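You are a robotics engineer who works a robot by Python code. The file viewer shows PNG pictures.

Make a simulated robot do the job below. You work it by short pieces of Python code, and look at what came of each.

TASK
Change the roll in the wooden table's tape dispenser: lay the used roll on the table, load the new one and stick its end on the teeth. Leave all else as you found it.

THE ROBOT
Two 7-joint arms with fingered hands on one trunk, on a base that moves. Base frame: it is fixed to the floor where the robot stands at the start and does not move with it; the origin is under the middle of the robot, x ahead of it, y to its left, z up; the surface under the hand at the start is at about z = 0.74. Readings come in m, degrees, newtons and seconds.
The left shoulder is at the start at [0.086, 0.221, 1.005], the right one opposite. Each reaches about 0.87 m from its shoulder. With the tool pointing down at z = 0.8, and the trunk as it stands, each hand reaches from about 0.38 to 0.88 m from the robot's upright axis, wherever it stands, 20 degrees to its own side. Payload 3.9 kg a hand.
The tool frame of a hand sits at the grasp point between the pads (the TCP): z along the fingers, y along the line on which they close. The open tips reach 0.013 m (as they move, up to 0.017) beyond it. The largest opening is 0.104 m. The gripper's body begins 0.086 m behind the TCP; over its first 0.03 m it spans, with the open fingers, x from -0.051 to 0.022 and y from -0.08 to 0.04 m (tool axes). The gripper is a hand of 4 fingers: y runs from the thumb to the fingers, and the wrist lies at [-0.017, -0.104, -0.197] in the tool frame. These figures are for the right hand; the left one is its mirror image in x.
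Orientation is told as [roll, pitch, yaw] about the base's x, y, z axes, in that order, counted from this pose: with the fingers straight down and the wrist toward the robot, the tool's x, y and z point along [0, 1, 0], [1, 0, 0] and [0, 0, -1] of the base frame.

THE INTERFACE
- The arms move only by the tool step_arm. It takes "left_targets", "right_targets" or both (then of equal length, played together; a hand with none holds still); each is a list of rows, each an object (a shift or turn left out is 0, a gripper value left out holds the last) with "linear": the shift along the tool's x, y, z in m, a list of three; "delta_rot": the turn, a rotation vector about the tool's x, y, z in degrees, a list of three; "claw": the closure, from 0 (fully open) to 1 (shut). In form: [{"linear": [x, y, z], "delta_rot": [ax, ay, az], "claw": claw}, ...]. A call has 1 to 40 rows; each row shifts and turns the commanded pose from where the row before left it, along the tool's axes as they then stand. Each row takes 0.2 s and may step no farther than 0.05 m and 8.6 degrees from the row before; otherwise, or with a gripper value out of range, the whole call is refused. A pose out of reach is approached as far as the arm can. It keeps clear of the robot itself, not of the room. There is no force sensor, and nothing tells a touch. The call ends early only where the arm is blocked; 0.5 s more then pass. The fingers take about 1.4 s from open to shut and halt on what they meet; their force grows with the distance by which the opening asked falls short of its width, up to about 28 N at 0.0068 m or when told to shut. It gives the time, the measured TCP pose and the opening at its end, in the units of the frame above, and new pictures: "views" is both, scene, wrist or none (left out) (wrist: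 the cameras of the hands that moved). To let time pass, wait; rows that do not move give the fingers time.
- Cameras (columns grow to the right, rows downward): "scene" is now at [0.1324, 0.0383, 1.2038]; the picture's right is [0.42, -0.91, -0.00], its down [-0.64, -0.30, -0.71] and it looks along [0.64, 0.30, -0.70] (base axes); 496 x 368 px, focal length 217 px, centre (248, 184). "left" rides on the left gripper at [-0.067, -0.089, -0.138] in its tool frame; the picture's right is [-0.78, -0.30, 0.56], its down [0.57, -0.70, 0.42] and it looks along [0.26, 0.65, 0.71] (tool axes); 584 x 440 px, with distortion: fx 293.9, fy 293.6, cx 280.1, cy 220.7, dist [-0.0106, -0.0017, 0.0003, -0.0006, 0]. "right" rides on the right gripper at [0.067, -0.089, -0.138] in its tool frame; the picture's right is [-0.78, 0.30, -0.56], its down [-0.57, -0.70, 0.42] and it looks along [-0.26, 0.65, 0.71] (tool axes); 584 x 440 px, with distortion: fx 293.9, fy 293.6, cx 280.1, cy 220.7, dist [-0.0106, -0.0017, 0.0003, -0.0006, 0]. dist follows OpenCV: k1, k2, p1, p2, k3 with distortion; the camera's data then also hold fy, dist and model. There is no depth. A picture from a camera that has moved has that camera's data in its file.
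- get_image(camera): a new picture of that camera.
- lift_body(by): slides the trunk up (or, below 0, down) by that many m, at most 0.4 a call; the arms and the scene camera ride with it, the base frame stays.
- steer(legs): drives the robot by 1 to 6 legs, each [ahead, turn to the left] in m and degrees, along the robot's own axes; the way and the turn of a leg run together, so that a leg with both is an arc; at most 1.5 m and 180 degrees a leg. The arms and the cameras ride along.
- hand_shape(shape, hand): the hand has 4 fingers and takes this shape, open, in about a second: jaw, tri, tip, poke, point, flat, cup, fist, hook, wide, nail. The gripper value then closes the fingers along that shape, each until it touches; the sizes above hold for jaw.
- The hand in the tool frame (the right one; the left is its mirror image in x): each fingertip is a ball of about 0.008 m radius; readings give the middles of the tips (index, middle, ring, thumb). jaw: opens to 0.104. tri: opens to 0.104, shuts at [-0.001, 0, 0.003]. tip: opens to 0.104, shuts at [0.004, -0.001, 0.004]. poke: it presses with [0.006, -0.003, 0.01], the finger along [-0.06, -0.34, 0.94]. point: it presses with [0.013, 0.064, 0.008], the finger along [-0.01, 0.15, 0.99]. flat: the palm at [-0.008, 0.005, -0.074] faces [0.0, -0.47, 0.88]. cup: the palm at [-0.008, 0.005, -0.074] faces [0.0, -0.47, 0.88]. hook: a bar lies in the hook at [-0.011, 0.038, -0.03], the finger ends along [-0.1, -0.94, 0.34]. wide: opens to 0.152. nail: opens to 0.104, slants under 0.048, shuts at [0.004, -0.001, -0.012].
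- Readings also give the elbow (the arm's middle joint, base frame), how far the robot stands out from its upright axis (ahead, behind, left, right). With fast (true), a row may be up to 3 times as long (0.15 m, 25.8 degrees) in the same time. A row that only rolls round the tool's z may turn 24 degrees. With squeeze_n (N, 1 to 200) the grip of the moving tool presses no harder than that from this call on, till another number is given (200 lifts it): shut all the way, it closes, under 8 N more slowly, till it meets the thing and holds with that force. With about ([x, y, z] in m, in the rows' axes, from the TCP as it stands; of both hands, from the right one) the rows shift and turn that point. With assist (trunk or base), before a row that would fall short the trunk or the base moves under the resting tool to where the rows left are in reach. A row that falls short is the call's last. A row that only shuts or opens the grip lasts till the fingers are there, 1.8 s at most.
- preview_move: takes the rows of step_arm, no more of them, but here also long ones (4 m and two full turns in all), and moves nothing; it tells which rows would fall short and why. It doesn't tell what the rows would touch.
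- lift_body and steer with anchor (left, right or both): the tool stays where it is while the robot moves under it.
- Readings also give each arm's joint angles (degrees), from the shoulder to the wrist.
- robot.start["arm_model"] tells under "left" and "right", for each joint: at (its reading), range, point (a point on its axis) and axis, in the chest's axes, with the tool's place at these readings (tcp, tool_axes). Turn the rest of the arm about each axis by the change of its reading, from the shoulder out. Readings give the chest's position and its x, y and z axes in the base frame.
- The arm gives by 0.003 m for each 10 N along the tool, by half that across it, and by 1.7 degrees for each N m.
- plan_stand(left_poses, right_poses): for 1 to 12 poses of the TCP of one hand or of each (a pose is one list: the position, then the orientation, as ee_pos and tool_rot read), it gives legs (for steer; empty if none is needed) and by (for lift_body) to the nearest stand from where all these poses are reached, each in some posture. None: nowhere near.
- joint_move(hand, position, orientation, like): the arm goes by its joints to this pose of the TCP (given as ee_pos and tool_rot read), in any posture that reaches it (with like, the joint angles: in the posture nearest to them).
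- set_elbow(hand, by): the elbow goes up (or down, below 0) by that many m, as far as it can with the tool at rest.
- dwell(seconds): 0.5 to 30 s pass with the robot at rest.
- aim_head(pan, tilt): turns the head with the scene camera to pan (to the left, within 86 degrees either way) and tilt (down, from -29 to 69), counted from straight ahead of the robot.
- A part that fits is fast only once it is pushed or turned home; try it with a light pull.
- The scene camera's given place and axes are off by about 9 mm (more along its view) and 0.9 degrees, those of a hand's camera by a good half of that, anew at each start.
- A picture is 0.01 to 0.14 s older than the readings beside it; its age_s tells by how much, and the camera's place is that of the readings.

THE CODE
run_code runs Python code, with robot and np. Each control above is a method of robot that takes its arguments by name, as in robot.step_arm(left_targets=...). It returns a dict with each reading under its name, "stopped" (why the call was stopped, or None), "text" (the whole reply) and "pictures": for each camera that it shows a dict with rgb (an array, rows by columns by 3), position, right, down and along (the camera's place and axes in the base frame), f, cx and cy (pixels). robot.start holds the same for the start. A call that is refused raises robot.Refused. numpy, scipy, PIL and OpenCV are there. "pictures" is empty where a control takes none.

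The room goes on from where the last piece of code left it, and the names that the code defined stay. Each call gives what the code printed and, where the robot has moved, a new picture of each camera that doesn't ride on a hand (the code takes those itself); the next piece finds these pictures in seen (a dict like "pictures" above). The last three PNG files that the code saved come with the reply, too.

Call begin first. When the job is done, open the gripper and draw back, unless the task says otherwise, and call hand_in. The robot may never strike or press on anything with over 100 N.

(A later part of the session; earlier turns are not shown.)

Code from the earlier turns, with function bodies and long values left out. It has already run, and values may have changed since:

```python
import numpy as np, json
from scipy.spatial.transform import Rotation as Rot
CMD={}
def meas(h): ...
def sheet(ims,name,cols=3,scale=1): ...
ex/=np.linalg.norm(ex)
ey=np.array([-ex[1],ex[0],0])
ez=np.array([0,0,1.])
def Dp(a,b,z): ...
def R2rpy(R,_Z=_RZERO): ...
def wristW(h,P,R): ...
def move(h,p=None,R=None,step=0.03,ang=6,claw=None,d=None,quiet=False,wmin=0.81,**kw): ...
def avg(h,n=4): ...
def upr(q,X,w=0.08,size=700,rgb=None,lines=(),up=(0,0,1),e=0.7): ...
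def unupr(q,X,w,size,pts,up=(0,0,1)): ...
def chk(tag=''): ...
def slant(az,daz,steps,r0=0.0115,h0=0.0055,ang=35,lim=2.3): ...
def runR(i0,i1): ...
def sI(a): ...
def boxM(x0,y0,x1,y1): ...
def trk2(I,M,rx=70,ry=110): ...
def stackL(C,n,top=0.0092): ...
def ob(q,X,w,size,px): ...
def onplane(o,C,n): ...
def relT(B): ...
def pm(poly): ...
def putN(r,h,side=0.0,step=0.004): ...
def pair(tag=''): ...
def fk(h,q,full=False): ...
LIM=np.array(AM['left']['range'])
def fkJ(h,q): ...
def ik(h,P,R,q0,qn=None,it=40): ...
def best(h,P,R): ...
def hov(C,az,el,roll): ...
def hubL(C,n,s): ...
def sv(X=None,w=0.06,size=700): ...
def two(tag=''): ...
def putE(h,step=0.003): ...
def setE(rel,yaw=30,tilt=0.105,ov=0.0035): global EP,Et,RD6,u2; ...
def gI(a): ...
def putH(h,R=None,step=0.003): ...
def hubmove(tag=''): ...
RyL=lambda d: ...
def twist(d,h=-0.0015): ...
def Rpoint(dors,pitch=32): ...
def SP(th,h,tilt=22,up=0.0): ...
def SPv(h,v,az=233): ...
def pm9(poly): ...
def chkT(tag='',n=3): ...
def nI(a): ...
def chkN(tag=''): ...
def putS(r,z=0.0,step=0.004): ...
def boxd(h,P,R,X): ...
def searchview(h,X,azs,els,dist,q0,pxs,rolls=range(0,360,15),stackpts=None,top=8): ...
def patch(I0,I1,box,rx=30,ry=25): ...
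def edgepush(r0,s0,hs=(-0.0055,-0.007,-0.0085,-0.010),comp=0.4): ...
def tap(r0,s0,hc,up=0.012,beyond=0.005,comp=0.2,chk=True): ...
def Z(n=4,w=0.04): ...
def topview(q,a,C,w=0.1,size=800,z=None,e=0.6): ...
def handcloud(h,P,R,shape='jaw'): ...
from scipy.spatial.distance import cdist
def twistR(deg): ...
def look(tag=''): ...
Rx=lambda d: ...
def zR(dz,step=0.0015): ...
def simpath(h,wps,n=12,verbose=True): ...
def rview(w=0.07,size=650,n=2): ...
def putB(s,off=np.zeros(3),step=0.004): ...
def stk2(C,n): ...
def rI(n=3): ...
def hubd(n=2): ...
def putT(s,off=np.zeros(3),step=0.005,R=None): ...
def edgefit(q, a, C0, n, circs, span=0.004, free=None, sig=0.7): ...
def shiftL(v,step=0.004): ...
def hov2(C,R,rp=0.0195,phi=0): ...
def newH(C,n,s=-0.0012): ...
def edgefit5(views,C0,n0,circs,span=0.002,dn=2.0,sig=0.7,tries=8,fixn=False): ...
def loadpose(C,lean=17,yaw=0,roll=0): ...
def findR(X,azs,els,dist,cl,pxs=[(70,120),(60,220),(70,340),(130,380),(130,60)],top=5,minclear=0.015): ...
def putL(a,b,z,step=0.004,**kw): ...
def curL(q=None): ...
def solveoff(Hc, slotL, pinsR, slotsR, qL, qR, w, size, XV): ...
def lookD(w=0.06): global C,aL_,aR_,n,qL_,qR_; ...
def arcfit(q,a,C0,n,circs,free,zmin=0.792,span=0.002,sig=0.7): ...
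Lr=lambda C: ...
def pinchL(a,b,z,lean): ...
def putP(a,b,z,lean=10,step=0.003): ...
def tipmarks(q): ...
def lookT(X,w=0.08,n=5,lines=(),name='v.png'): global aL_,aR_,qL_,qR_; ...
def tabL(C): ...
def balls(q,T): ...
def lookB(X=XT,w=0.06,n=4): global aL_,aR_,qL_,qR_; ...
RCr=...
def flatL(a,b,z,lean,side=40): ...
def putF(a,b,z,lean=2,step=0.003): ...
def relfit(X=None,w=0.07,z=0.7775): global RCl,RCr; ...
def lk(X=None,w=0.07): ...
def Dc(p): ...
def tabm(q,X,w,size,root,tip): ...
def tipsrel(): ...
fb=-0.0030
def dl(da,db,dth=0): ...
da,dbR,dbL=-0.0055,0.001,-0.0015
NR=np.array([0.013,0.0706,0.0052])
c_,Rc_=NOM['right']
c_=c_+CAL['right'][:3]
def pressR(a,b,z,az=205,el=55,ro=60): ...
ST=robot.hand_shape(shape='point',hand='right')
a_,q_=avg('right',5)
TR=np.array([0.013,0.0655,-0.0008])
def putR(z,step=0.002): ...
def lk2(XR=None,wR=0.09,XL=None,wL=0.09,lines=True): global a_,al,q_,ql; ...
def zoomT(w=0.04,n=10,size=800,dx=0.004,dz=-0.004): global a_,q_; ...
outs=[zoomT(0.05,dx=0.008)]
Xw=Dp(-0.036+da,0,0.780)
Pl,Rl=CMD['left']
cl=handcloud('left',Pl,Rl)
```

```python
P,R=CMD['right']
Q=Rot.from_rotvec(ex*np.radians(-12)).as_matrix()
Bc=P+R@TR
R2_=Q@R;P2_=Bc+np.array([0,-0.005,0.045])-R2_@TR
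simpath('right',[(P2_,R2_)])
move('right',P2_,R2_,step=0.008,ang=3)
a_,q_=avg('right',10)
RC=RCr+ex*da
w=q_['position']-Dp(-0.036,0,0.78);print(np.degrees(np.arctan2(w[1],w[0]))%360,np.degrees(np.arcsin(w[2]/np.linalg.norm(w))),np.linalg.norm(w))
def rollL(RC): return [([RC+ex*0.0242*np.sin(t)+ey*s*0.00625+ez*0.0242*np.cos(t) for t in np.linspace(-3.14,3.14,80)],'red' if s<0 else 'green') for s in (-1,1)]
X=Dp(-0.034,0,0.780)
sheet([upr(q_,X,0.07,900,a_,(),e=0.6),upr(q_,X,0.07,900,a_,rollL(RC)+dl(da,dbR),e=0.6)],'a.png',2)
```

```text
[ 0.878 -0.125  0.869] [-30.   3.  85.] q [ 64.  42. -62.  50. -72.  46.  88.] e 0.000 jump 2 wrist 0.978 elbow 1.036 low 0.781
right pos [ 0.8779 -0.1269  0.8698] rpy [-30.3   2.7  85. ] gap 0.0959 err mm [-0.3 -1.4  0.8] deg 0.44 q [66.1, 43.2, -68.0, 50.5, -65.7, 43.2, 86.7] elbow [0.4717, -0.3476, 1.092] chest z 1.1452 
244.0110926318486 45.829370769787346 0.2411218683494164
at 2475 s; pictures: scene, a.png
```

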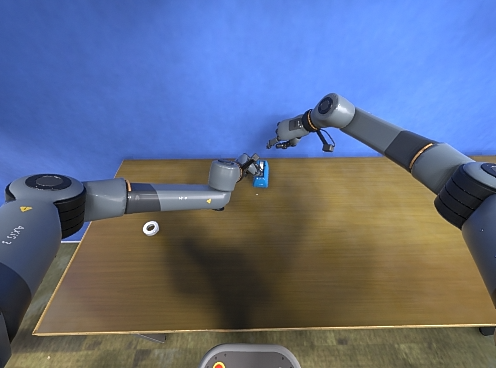

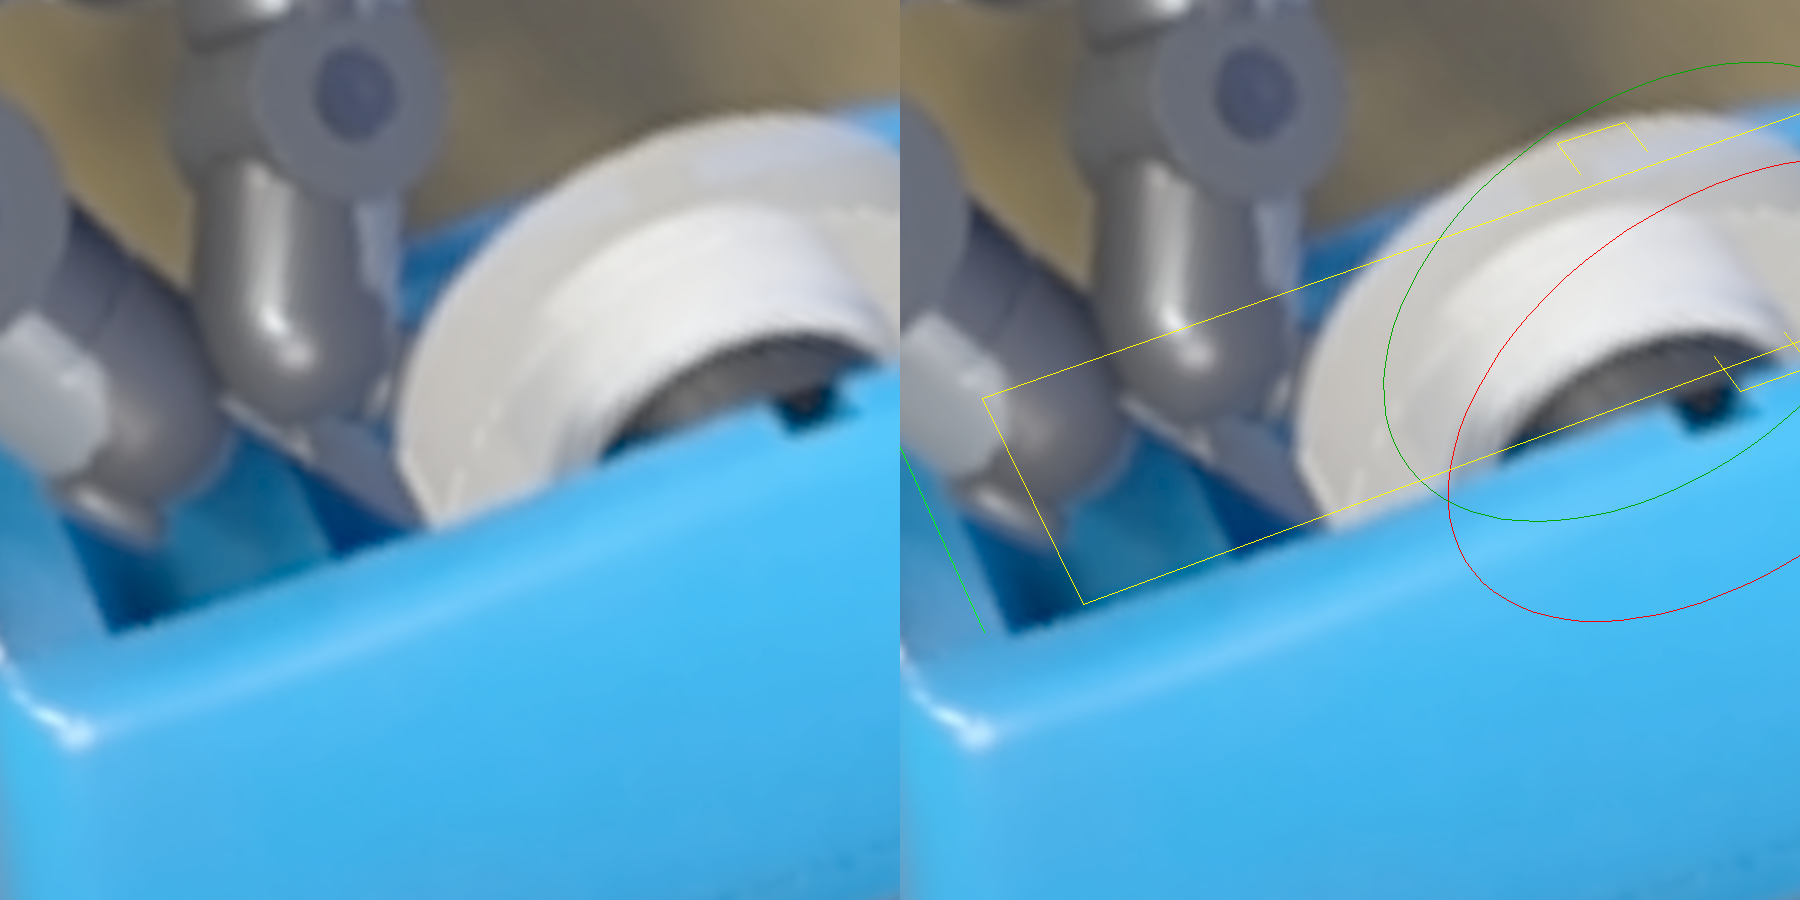

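```python
putR(0.815,0.008)
X=Dp(-0.036,0,0.788)
def lkR(X,w=0.06,n=8,size=800,L=()):
    global a_,q_
    a_,q_=avg('right',n);return upr(q_,X,w,size,a_,L,e=0.7)
outs=[lkR(X)]
putF(-0.0495,fb,0.7970,lean=12,step=0.001);tipsrel();outs+=[lkR(X)]
putF(-0.0460,fb,0.8000,lean=12,step=0.001);tipsrel();outs+=[lkR(X)]
putF(-0.0420,fb,0.8050,lean=12,step=0.001);tipsrel();outs+=[lkR(X)]
sheet(outs,'a.png',2,0.85)
```

```text
R err [-0.7 -0.3  1.4] [0.0129, 0.0629, 0.0004] None
idx [-42.3  -1.1  20.6] r 47.1 ang -64.0 thumb [-55.6   0.1  16.9] r 58.1 ang -73.1 d 13.9 gap 0.0011 err [ 1.7  0.9 -1.7] [-0.0072, 0.0052, 0.0027] [0.0002, -0.0065, 0.0017]
idx [-41.8  -1.   24.1] r 48.2 ang -60.0 thumb [-54.2   0.3  20.2] r 57.9 ang -69.6 d 13.1 gap 0.0012 err [-0.4  1.3 -1.4] [-0.0071, 0.0044, 0.0024] [0.0002, -0.0065, 0.0017]
idx [-36.4  -0.3  29.8] r 47.0 ang -50.7 thumb [-48.3  -0.4  26.9] r 55.3 ang -60.9 d 12.3 gap 0.0014 err [ 1.   1.8 -0.7] [-0.0071, 0.0044, 0.0024] [-0.0015, -0.0065, 0.0019]
at 2481 s; pictures: scene, a.png
```

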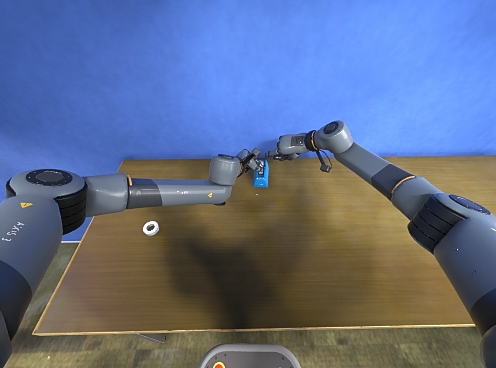

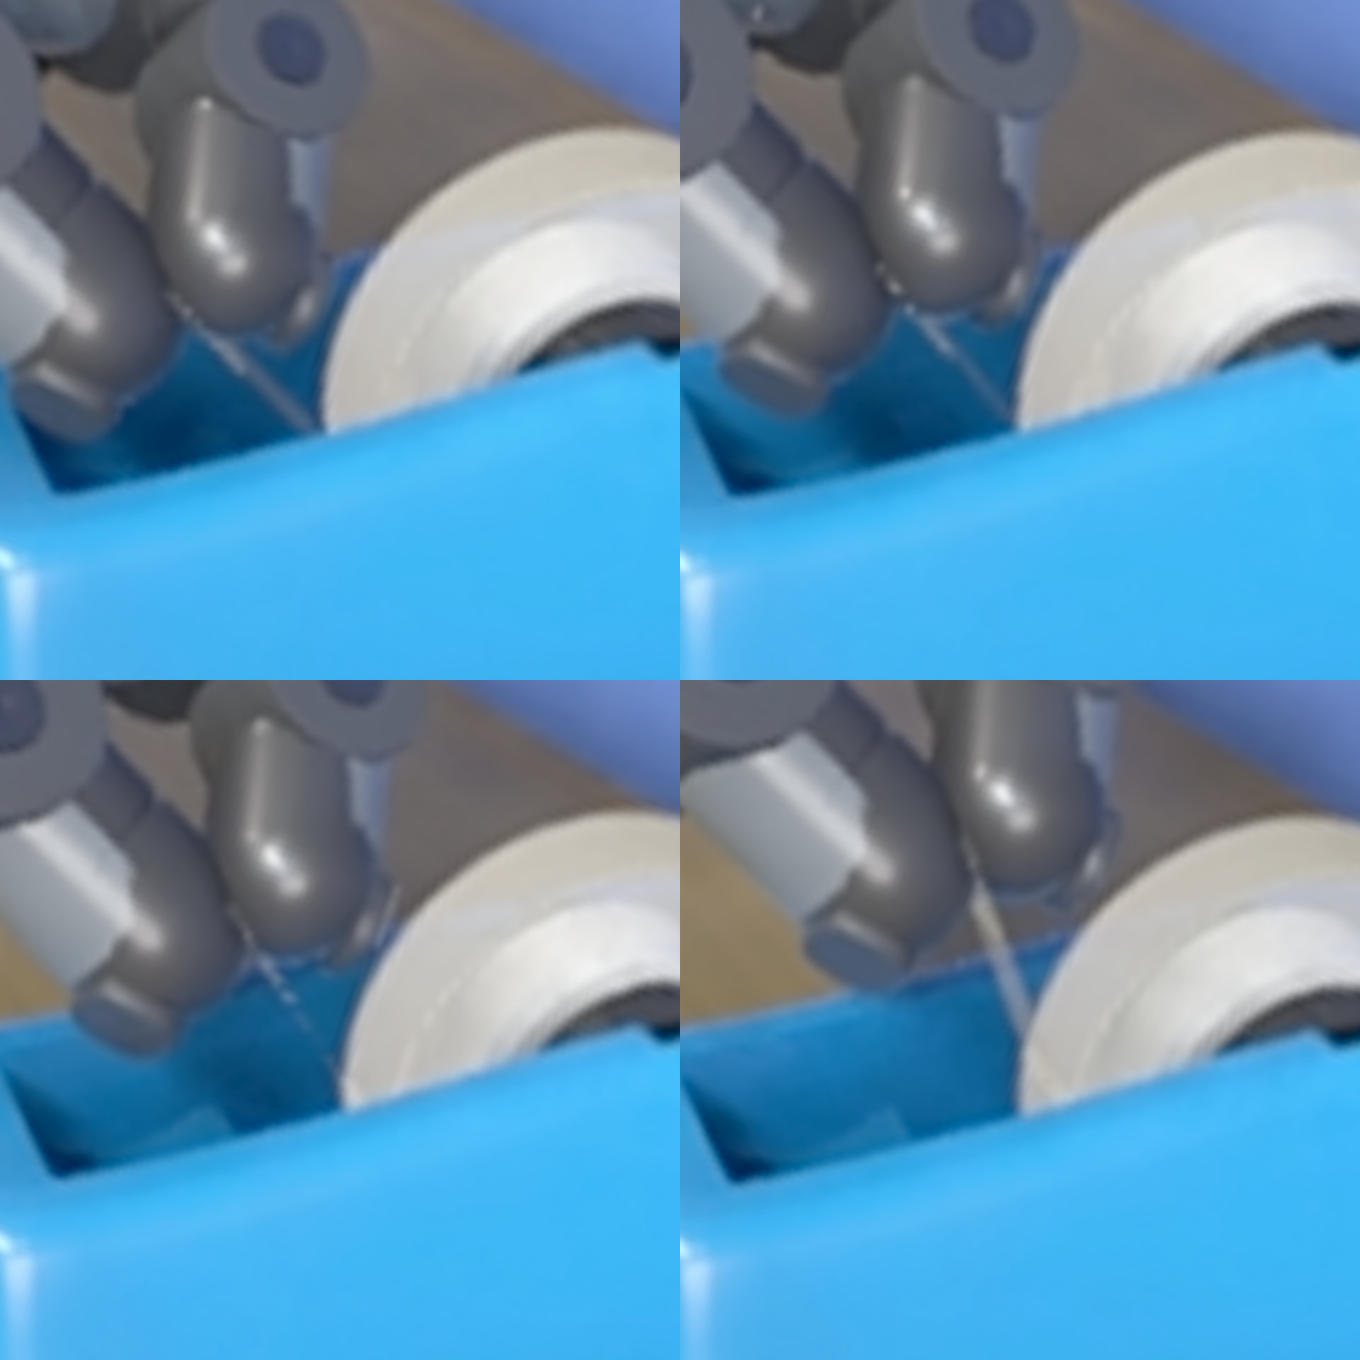

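```python
X=Dp(-0.030,0,0.797)
outs=[]
for a,z in [(-0.0425,0.809),(-0.0430,0.813),(-0.0430,0.818),(-0.0420,0.823)]:
    putF(a,fb,z,lean=12,step=0.001);tipsrel();outs+=[lkR(X,0.075,6)]
sheet(outs,'a.png',2,0.85)
```

```text
idx [-35.9  -0.3  32.6] r 48.5 ang -47.8 thumb [-49.1  -0.1  29.6] r 57.4 ang -58.9 d 13.5 gap 0.0014 err [ 0.7  2.1 -2. ] [-0.0077, 0.0055, 0.0028] [-0.0015, -0.0065, 0.0019]
idx [-35.1  -0.5  35.7] r 50.0 ang -44.5 thumb [-46.8   1.3  31.7] r 56.5 ang -55.9 d 12.5 gap 0.001 err [ 2.   1.8 -2.9] [-0.0077, 0.0055, 0.0028] [-0.0002, -0.0045, 0.002]
idx [-35.5  -1.2  41.1] r 54.3 ang -40.8 thumb [-47.2   0.6  37.1] r 60.0 ang -51.9 d 12.5 gap 0.001 err [ 1.6  1.1 -2.5] [-0.0077, 0.0055, 0.0028] [-0.0002, -0.0045, 0.002]
idx [-34.6  -1.1  46.5] r 57.9 ang -36.6 thumb [-46.3   0.7  42.5] r 62.8 ang -47.5 d 12.5 gap 0.0007 err [ 1.5  1.3 -2.1] [-0.0077, 0.0055, 0.0028] [-0.0002, -0.0045, 0.002]
at 2486 s; pictures: scene, a.png
```

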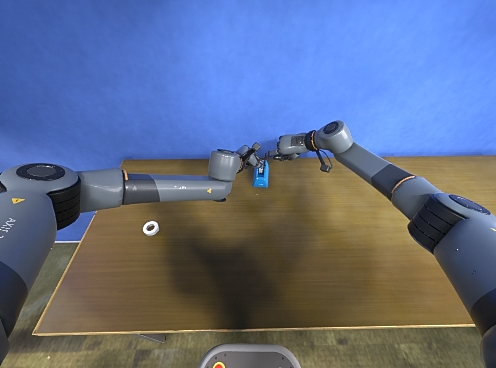

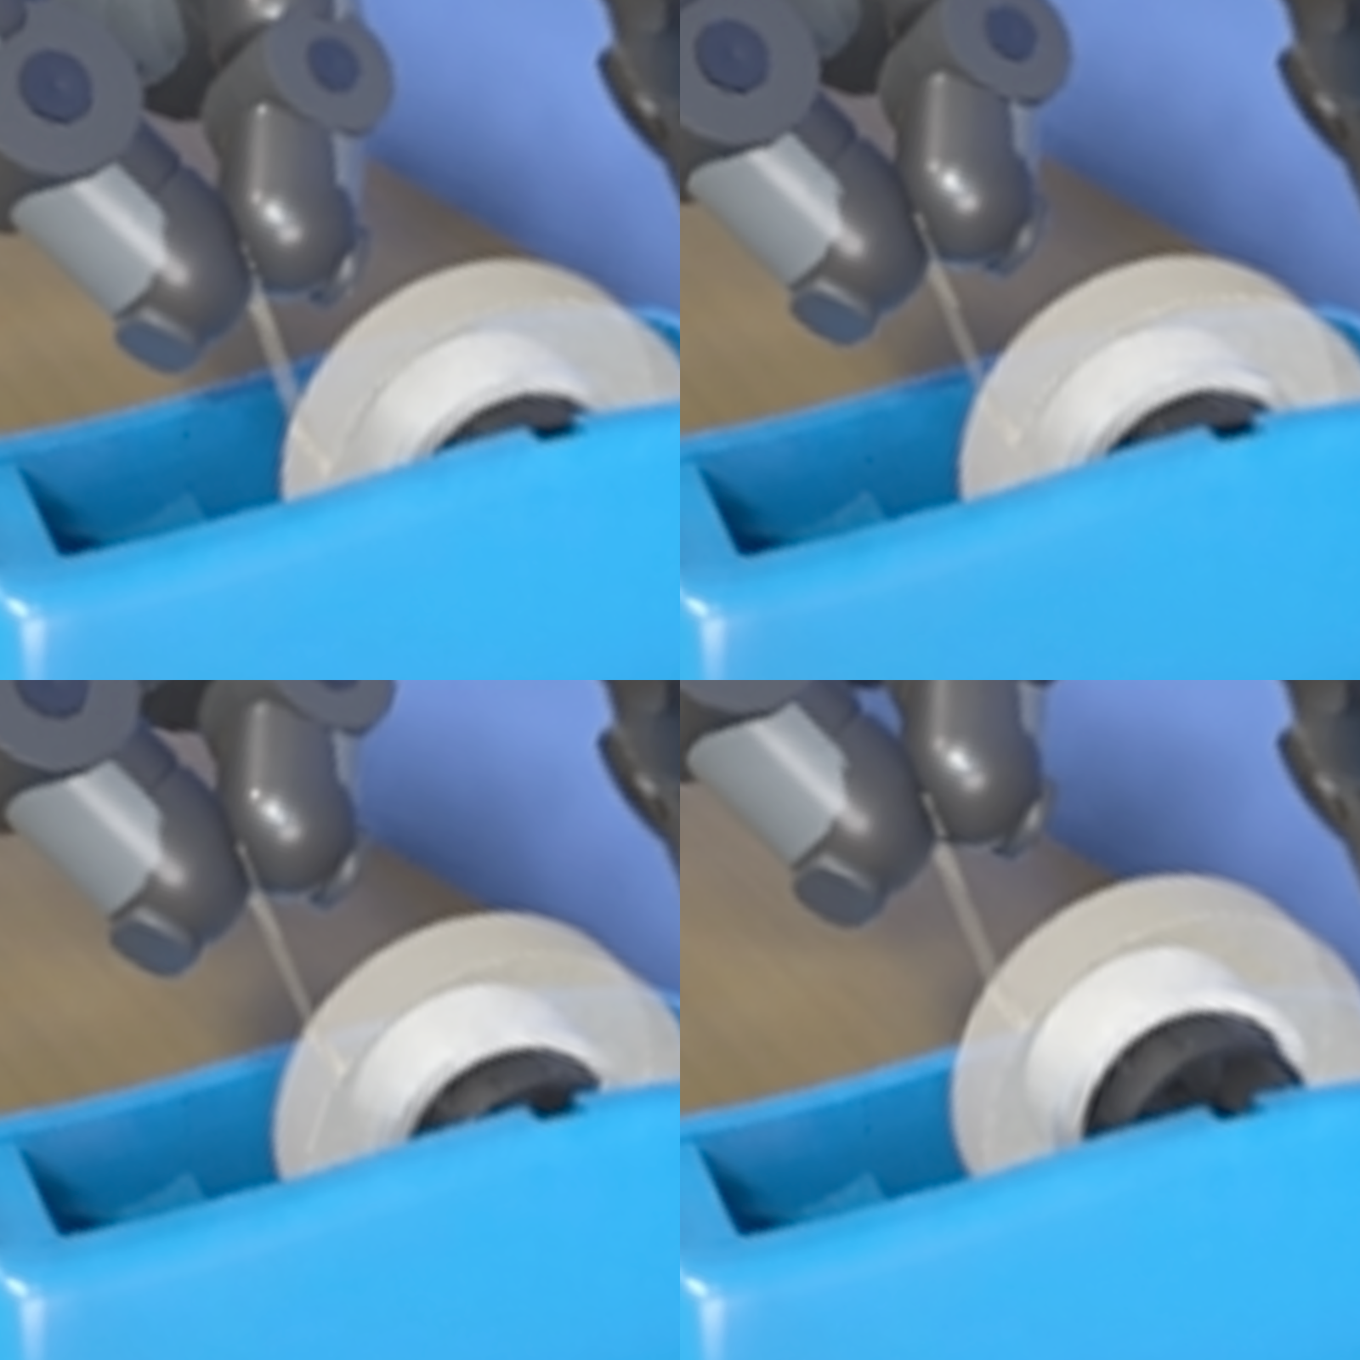

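```python
outs=[]
for a,z in [(-0.0405,0.820),(-0.0385,0.8175),(-0.0355,0.8175)]:
    putF(a,fb,z,lean=12,step=0.001);tipsrel();outs+=[lkR(X,0.075,6)]
al,ql=avg('left',6)
outs+=[upr(ql,Dp(-0.025,0,0.786),0.13,800,al,dl(-0.008,dbL),e=0.7)]
sheet(outs,'a.png',2,0.85)
```

```text
idx [-32.3  -1.   43.6] r 54.2 ang -36.5 thumb [-44.    0.7  39.6] r 59.2 ang -48.0 d 12.5 gap 0.0007 err [ 2.3  1.3 -2. ] [-0.0077, 0.0055, 0.0028] [-0.0002, -0.0045, 0.002]
idx [-31.4  -0.9  41.2] r 51.8 ang -37.3 thumb [-43.1   0.9  37.2] r 56.9 ang -49.2 d 12.5 gap 0.0007 err [ 1.2  1.5 -1.9] [-0.0077, 0.0055, 0.0028] [-0.0002, -0.0045, 0.002]
idx [-28.6  -1.8  40.6] r 49.7 ang -35.2 thumb [-40.3  -0.   36.6] r 54.4 ang -47.8 d 12.5 gap 0.0007 err [ 0.9  0.6 -2.5] [-0.0077, 0.0055, 0.0028] [-0.0002, -0.0045, 0.002]
at 2489 s; pictures: scene, a.png
```

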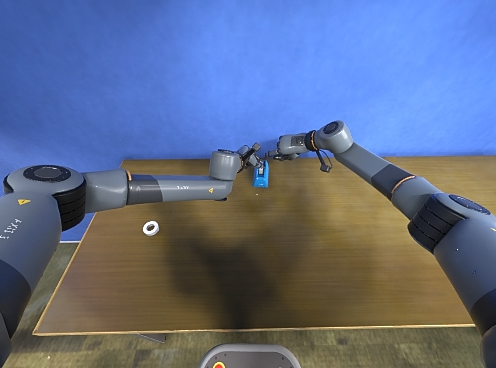

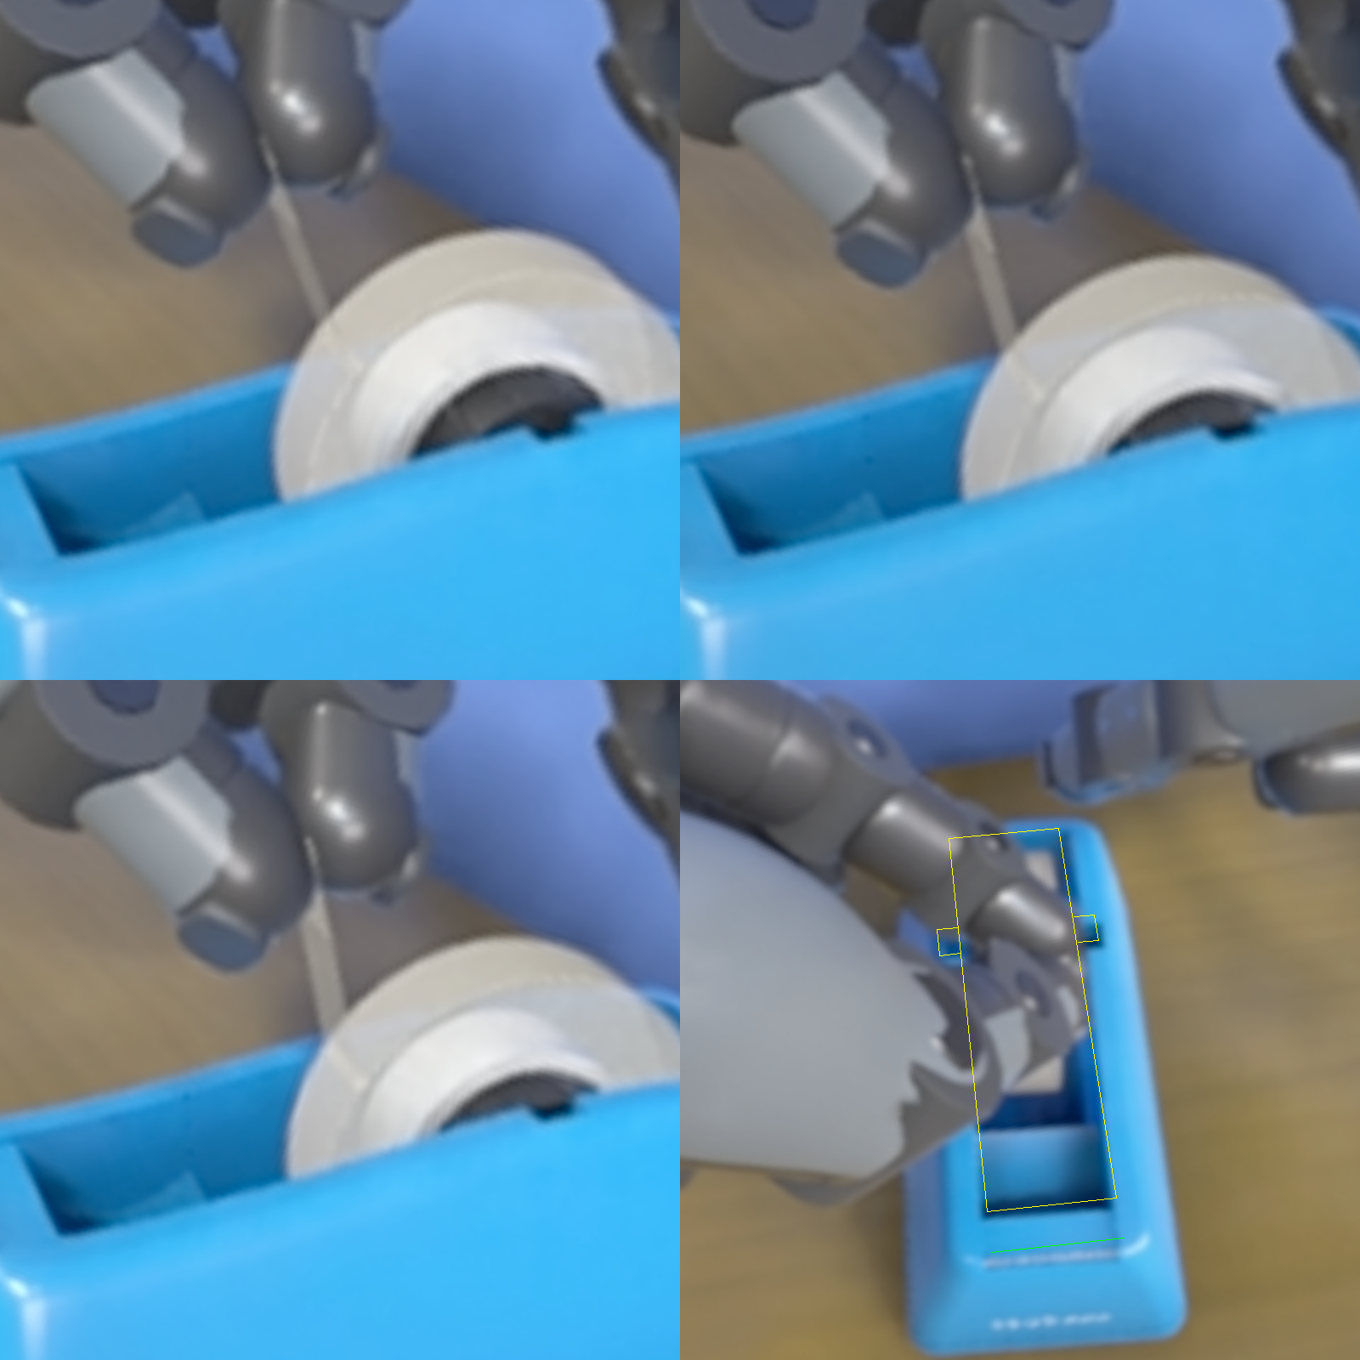

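```python
da=-0.0095
RCn=RCr+ex*da
cl=np.vstack([handcloud('left',*flatL(-0.036,fb,0.8175,12)),handcloud('left',*flatL(-0.048,fb,0.835,25)),handcloud('left',*flatL(-0.068,fb,0.80,12))])
teeth=Dp(-0.0615+da,0,0.7845)
q0=np.array(ST['right_joint angles'],float)
B=RCn+0.0312*(ex*np.sin(np.radians(25))+ez*np.cos(np.radians(25)))
res=[]
for az in range(200,310,10):
    for el in (35,45,55,65,75):
        for ro in range(-30,100,10):
            P,R=pressR(0,0,0,az,el,ro);P=B-R@TR
            hc=handcloud('right',P,R,'fist')
            if hc[:,2].min()<0.755 or hc[:,0].max()>0.945 or wristW('right',P,R)[2]<0.815: continue
            clr=cdist(hc,cl).min()
            C=P+R@c_;v=Rc_.T@R.T@(teeth-C);px=(280+294*v[0]/v[2],221+294*v[1]/v[2])
            if not(20<px[0]<300 and 20<px[1]<420): continue
            q,e,pts=ik('right',P,R,q0,qn=q0,it=25)
            if e>0.003 or pts[3][2]<0.85: continue
            w=C-teeth
            res.append((min((q-LIM[:,0]).min(),(LIM[:,1]-q).min()),az,el,ro,P,R,q,np.round(px),round(np.degrees(np.arctan2(w[1],w[0]))%360),round(np.degrees(np.arcsin(w[2]/np.linalg.norm(w)))),np.linalg.norm(w),clr,hc[:,2].min()))
for r in sorted([r for r in res if r[0]>15 and r[9]<32 and r[1]>=220],key=lambda r:-r[1])[:30]:
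    print('m %.0f'%r[0],r[1:4],np.round(r[4],3),np.round(R2rpy(r[5])),np.round(r[6]),'px',r[7],'cam az/el',r[8],r[9],'d %.3f clr %.3f low %.3f'%r[10:13])
print(LIM.T)
simpath('left',[flatL(-0.040,fb,0.822,20),flatL(-0.048,fb,0.835,25),flatL(-0.052,fb,0.832,35),flatL(-0.058,fb,0.828,45)])
```

```text
m 18 (250, 55, -10) [ 0.849 -0.095  0.775] [  7. -26.  59.] [ 55.  24. -59.  20. -33.  55.  82.] px [167. 184.] cam az/el 252 28 d 0.173 clr 0.006 low 0.756
m 44 (240, 55, -10) [ 0.84  -0.091  0.775] [  7. -26.  49.] [ 47.  35. -58.  46. -37.  35.  94.] px [171. 199.] cam az/el 240 30 d 0.162 clr 0.001 low 0.756
m 33 (240, 55, 0) [ 0.85  -0.096  0.776] [  1. -26.  60.] [ 51.  30. -58.  35. -35.  45.  82.] px [170. 174.] cam az/el 247 26 d 0.168 clr 0.006 low 0.762
m 51 (230, 55, 0) [ 0.841 -0.092  0.776] [  1. -26.  50.] [ 45.  37. -58.  53. -39.  27.  92.] px [174. 190.] cam az/el 235 28 d 0.157 clr 0.001 low 0.762
m 42 (230, 55, 10) [ 0.851 -0.097  0.778] [ -6. -26.  61.] [ 48.  34. -58.  44. -37.  36.  81.] px [173. 165.] cam az/el 243 26 d 0.163 clr 0.005 low 0.762
m 31 (230, 55, 20) [ 0.861 -0.1    0.781] [-12. -24.  72.] [ 52.  30. -58.  33. -37.  46.  71.] px [177. 143.] cam az/el 251 24 d 0.171 clr 0.006 low 0.763
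m 32 (220, 45, 40) [ 0.874 -0.101  0.783] [-30. -25.  85.] [ 50.  29. -56.  34. -29.  45.  47.] px [202. 105.] cam az/el 254 13 d 0.169 clr 0.010 low 0.756
m 20 (220, 45, 50) [ 0.883 -0.102  0.79 ] [-35. -20.  94.] [ 55.  25. -57.  22. -32.  53.  40.] px [214.  91.] cam az/el 261 15 d 0.178 clr 0.011 low 0.764
m 61 (220, 55, 0) [ 0.832 -0.086  0.776] [  1. -26.  40.] [ 42.  41. -60.  63. -49.  12. 109.] px [184. 208.] cam az/el 221 30 d 0.148 clr 0.005 low 0.762
m 56 (220, 55, 10) [ 0.841 -0.093  0.778] [ -6. -26.  51.] [ 43.  39. -58.  58. -44.  21.  94.] px [178. 182.] cam az/el 231 27 d 0.153 clr 0.003 low 0.762
m 49 (220, 55, 20) [ 0.851 -0.098  0.781] [-12. -24.  62.] [ 46.  37. -58.  51. -42.  29.  83.] px [178. 157.] cam az/el 239 26 d 0.159 clr 0.005 low 0.763
m 41 (220, 55, 30) [ 0.861 -0.102  0.785] [-17. -22.  72.] [ 50.  34. -58.  43. -42.  38.  73.] px [182. 135.] cam az/el 248 25 d 0.167 clr 0.006 low 0.767
m 31 (220, 55, 40) [ 0.871 -0.103  0.79 ] [-22. -18.  82.] [ 55.  30. -58.  33. -42.  47.  64.] px [191. 117.] cam az/el 255 24 d 0.175 clr 0.006 low 0.772
[[ -66.  -23. -147.    2. -164. -115. -172.]
 [ 170.  147.  147.  144.  164.  115.  172.]]
[ 0.821 -0.036  0.822] [-46.  -5.  19.] q [ 63.  39. -91.  82.  -4. -33. 153.] e 0.000 jump 2 wrist 0.938 elbow 1.058 low 0.770
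[ 0.813 -0.035  0.835] [-48.  -9.  19.] q [ 61.  40. -90.  85. -13. -35. 158.] e 0.000 jump 1 wrist 0.936 elbow 1.053 low 0.771
[ 0.809 -0.035  0.832] [-52. -19.  20.] q [ 57.  39. -89.  81. -34. -38. 170.] e 0.000 jump 2 wrist 0.902 elbow 1.032 low 0.764
[ 0.803 -0.035  0.828] [-56. -28.  22.] q [ 40.  33. -70.  74. -60. -34. 170.] e 0.002 jump 3 wrist 0.864 elbow 0.963 low 0.751
at 2489 s; pictures: none, as the robot has not moved
```

```python
print(ST['right_fingertips'])
TR=np.array([0.013,0.063,0.0003])
for az,el,ro in [(230,55,20),(220,55,40),(220,50,40),(225,50,30)]:
    P,R=pressR(0,0,0,az,el,ro);P=B-R@TR
    f=lambda t:np.round((Dc(P+R@np.array(t))-Dc(RCn))*1000,1)
    print((az,el,ro),'nail',f(NR),'tips',[f(t) for t in ST['right_fingertips']],'thumb knuckle',f([0.03,0.0,-0.03]))
```

```text
[[0.0129, 0.0629, 0.0004], [-0.0105, -0.0067, -0.0565], [-0.0303, -0.0106, -0.0619], [0.0177, 0.0299, -0.026]]
(230, 55, 20) nail [16.4  8.3 27. ] tips [array([13.3, -0.1, 28.2]), array([  1.6, -88.3,  54.8]), array([  17.4, -100.1,   61.8]), array([ -6.8, -36.5,  37.3])] thumb knuckle [-26.3 -60.1  26.3]
(220, 55, 40) nail [15.7  8.5 26.3] tips [array([13.3, -0.1, 28.2]), array([  6.6, -85.1,  65. ]), array([ 22.2, -94. ,  75.7]), array([ -4.1, -37.2,  39.4])] thumb knuckle [-19.2 -64.2  29.2]
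(220, 50, 40) nail [15.8  8.6 27. ] tips [array([13.3, -0.1, 28.2]), array([  4.5, -87.1,  59.4]), array([ 19.4, -96.7,  70.4]), array([ -4.7, -37.8,  36. ])] thumb knuckle [-19.1 -64.1  23.3]
(225, 50, 30) nail [16.1  8.5 27.4] tips [array([13.3, -0.1, 28.2]), array([  2.6, -88.9,  53.3]), array([ 17.9, -99.9,  62.3]), array([ -5.9, -37.5,  34.6])] thumb knuckle [-22.5 -62.   21.1]
at 2489 s; pictures: none, as the robot has not moved
```

```python
def putR2(B,step=0.002,ang=3):
    P,R=pressR(0,0,0,230,55,20);P=np.array(B)-R@TR;move('right',P,R,step=step,ang=ang,quiet=True)
    Pm,Rm=meas('right');print('R err',((Pm-P)*1000).round(1),ST['right_fingertips'][0],ST['stopped'])
nB=ex*np.sin(np.radians(25))+ez*np.cos(np.radians(25))
putR2(B+nB*0.012-ey*0.012,0.005)
putR2(B+nB*0.007,0.003)
a_,q_=avg('right',8);al,ql=avg('left',5)
circs=[(0.00625,0.0242,1.0,95,175),(-0.00625,0.0242,0.5,100,160)]
RCn,s=arcfit(q_,a_,RCn,ey,circs[:1]+[(-0.00625,0.0125,1.0,75,140)],[ex,ez]);print(Dc(RCn),s)
X=Dp(-0.030,0,0.800)
Pm,Rm=meas('right');Bm=Pm+Rm@TR
sheet([upr(q_,X,0.10,950,a_,rollL(RCn)+dl(da,dbR),e=0.7),upr(ql,Dp(-0.01,0,0.795),0.10,950,al,dl(da,dbL)+balls(ql,[Bm])+[([Bm,Bm-nB*0.014],'red')],e=0.7)],'a.png',2)
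```

```text
R err [-1.6  1.7  0.9] [0.0129, 0.0629, 0.0004] None
R err [-1.3  1.8  0.7] [0.0129, 0.0629, 0.0004] None
[-0.007   0.0013  0.7768] 18.588616035974482
at 2492 s; pictures: scene, a.png
```

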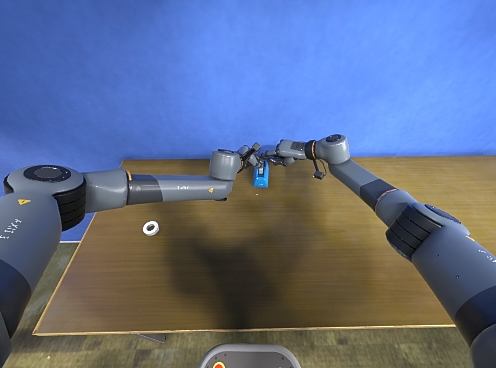

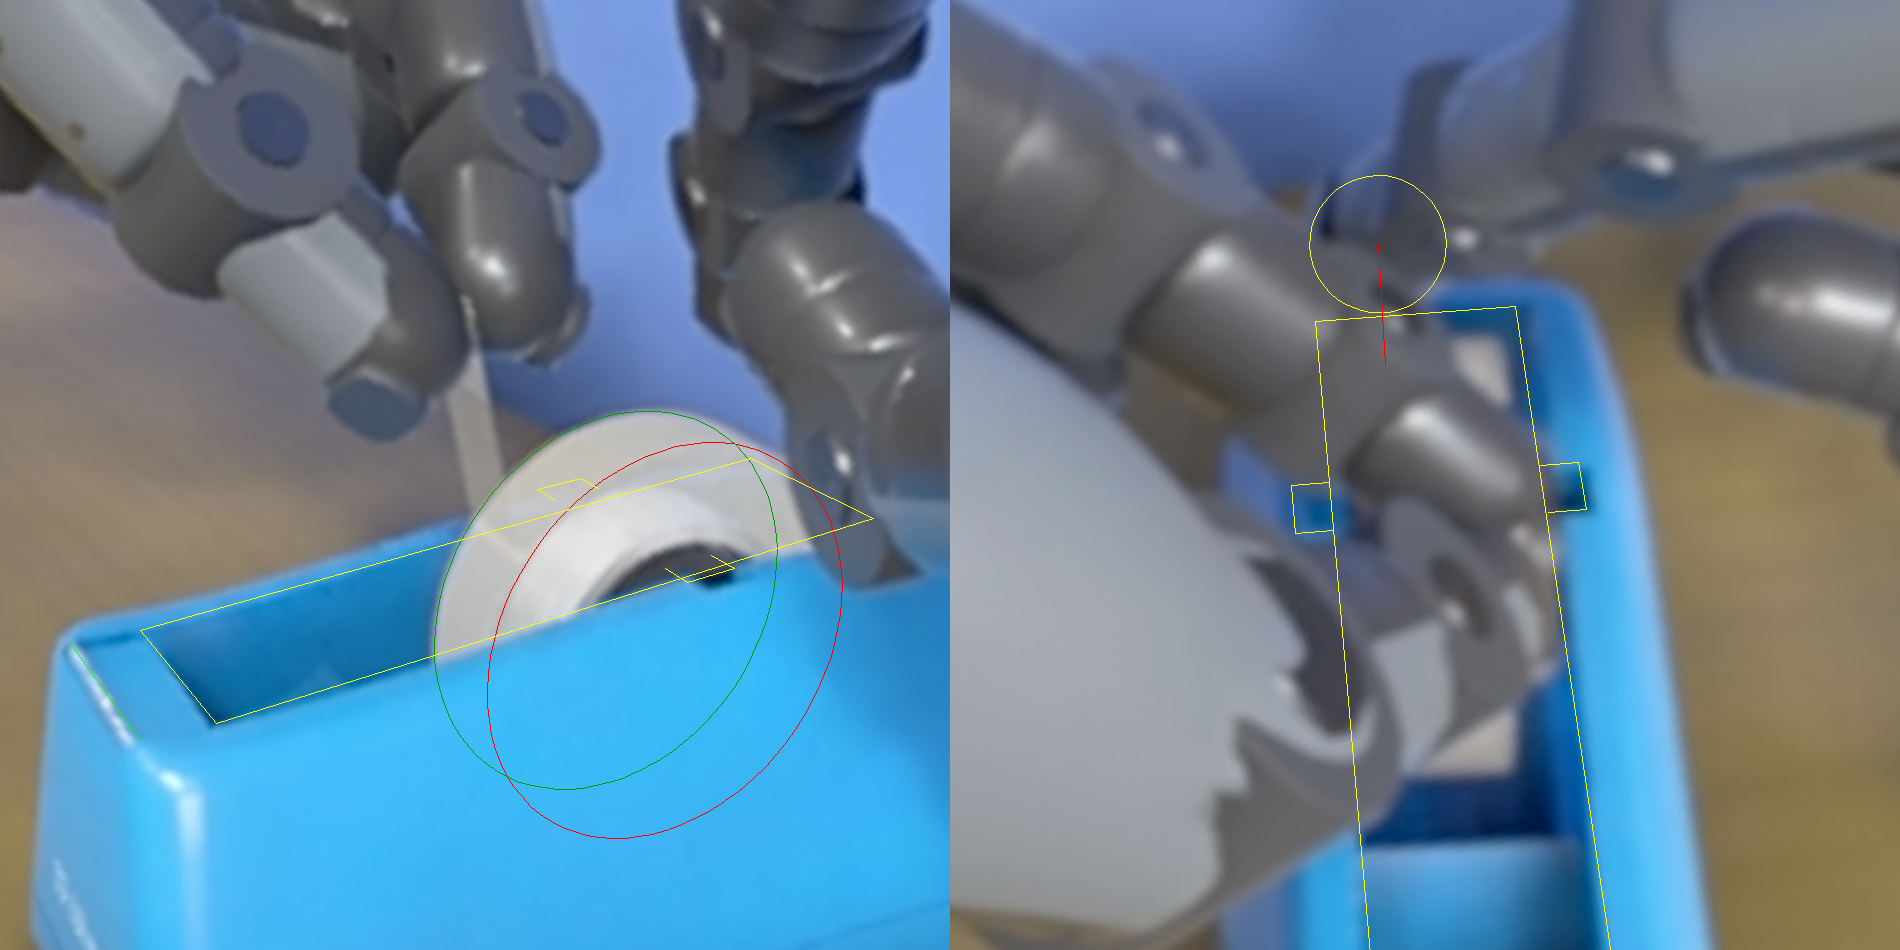

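```python
def rodm(q,X,w,size,root,tip,RC):
    uv=unupr(q,X,w,size,[root,tip]);o=[]
    for u in uv:
        p=onplane((q,u[0],u[1]),RC-0.00625*ey,ey)-RC;o.append(np.array([p@ex,p[2]])*1000)
    d=o[1]-o[0];ph=np.degrees(np.arctan2(*o[0]));ln=np.degrees(np.arctan2(*d))
    print('exit',o[0].round(1),'r',np.linalg.norm(o[0]).round(1),'ang',round(ph,1),'tip',o[1].round(1),'len',np.linalg.norm(d).round(1),'dir',round(ln,1))
    return o
rodm(q_,X,0.10,950,(522,558),(467,298),RCn)
uv=unupr(q_,X,0.10,950,[(131,742),(70,648),(216,724)])
for u,b in zip(uv,(-0.0115,0.0115,-0.0115)):
    p=onplane((q_,u[0],u[1]),RCn+b*ey,ey)-RCn;print('teeth/land',np.round([p@ex*1000,p[2]*1000],1))
B=RCn+nB*0.0312-ey*0.003
putR2(B+nB*0.004,0.002)
print(tipsrel())
```

```text
exit [-20.1  15. ] r 25.1 ang -53.3 tip [-26.6  43.9] len 29.6 dir -12.7
teeth/land [-64.7   7.5]
teeth/land [-64.   7.]
teeth/land [-56.4   7.2]
R err [-2.2 -0.1 -1.9] [0.0129, 0.0629, 0.0004] None
idx [-28.6  -2.   40.7] r 49.7 ang -35.1 thumb [-40.3  -0.2  36.7] r 54.5 ang -47.7 d 12.5 gap 0.0007 err [ 0.9  0.4 -2.4] [-0.0077, 0.0055, 0.0028] [-0.0002, -0.0045, 0.002]
[array([-28.6042,  -2.0101,  40.6849]), array([-40.3347,  -0.24  ,  36.6661])]
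at 2493 s; pictures: scene
```

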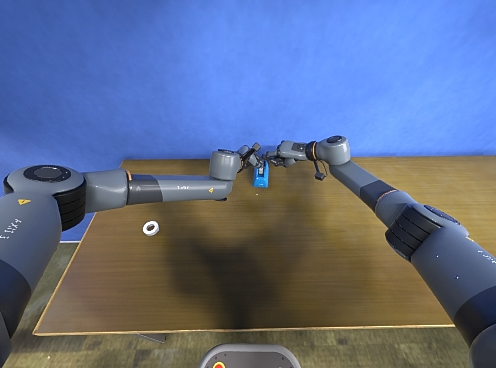

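```python
putF(-0.0335,fb,0.8195,lean=12,step=0.001);tipsrel()
outs=[lkR(X,0.10,6)]
for d in (0.002,0.0005,-0.001,-0.0025):
    putR2(B+nB*d,0.001)
outs+=[lkR(X,0.10,6)]
sheet(outs,'a.png',2,1)
```

```text
idx [-26.1   0.   43.8] r 51.0 ang -30.8 thumb [-37.9   1.8  39.8] r 54.9 ang -43.6 d 12.5 gap 0.0007 err [ 1.5  2.4 -1.3] [-0.0077, 0.0055, 0.0028] [-0.0002, -0.0045, 0.002]
R err [-2.  -0.1  0. ] [0.0129, 0.0629, 0.0004] None
R err [-0.3 -2.   0.3] [0.0129, 0.0629, 0.0004] None
R err [-0.8 -1.5  0.9] [0.0129, 0.0629, 0.0004] None
R err [-1.7  0.6  0. ] [0.0129, 0.0629, 0.0004] None
at 2497 s; pictures: scene, a.png
```

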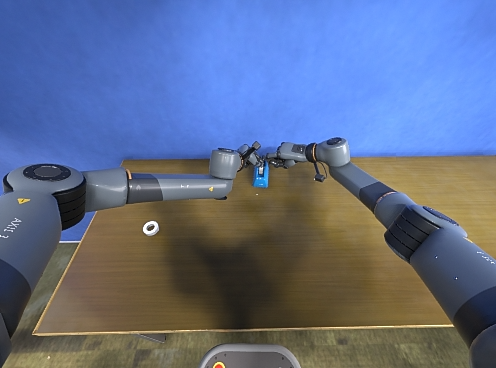

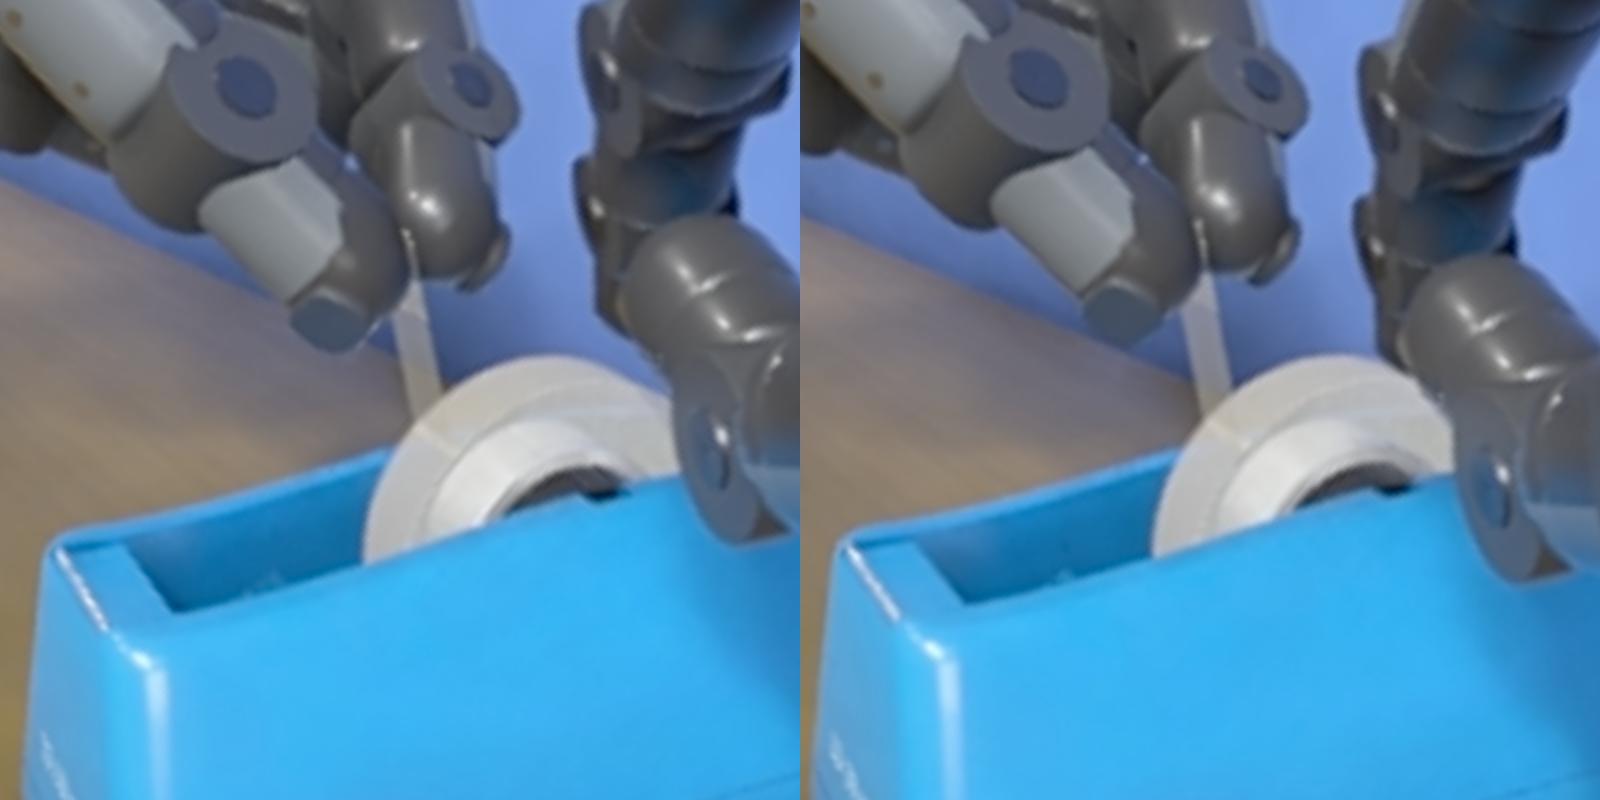

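```python
BP=B+nB*-0.0025
for dz in (0.0015,0.003):
    putR2(BP-ez*dz,0.001)
al,ql=avg('left',5)
outs=[lkR(X,0.10,6),upr(ql,Dp(-0.01,0,0.795),0.10,800,al,dl(da,dbL),e=0.7)]
sheet(outs,'a.png',2,1)
```

```text
R err [-1.3 -0.7  0.8] [0.0129, 0.0629, 0.0004] None
R err [-1.2 -0.6  0.5] [0.0125, 0.0639, -0.0001] None
at 2499 s; pictures: scene, a.png
```

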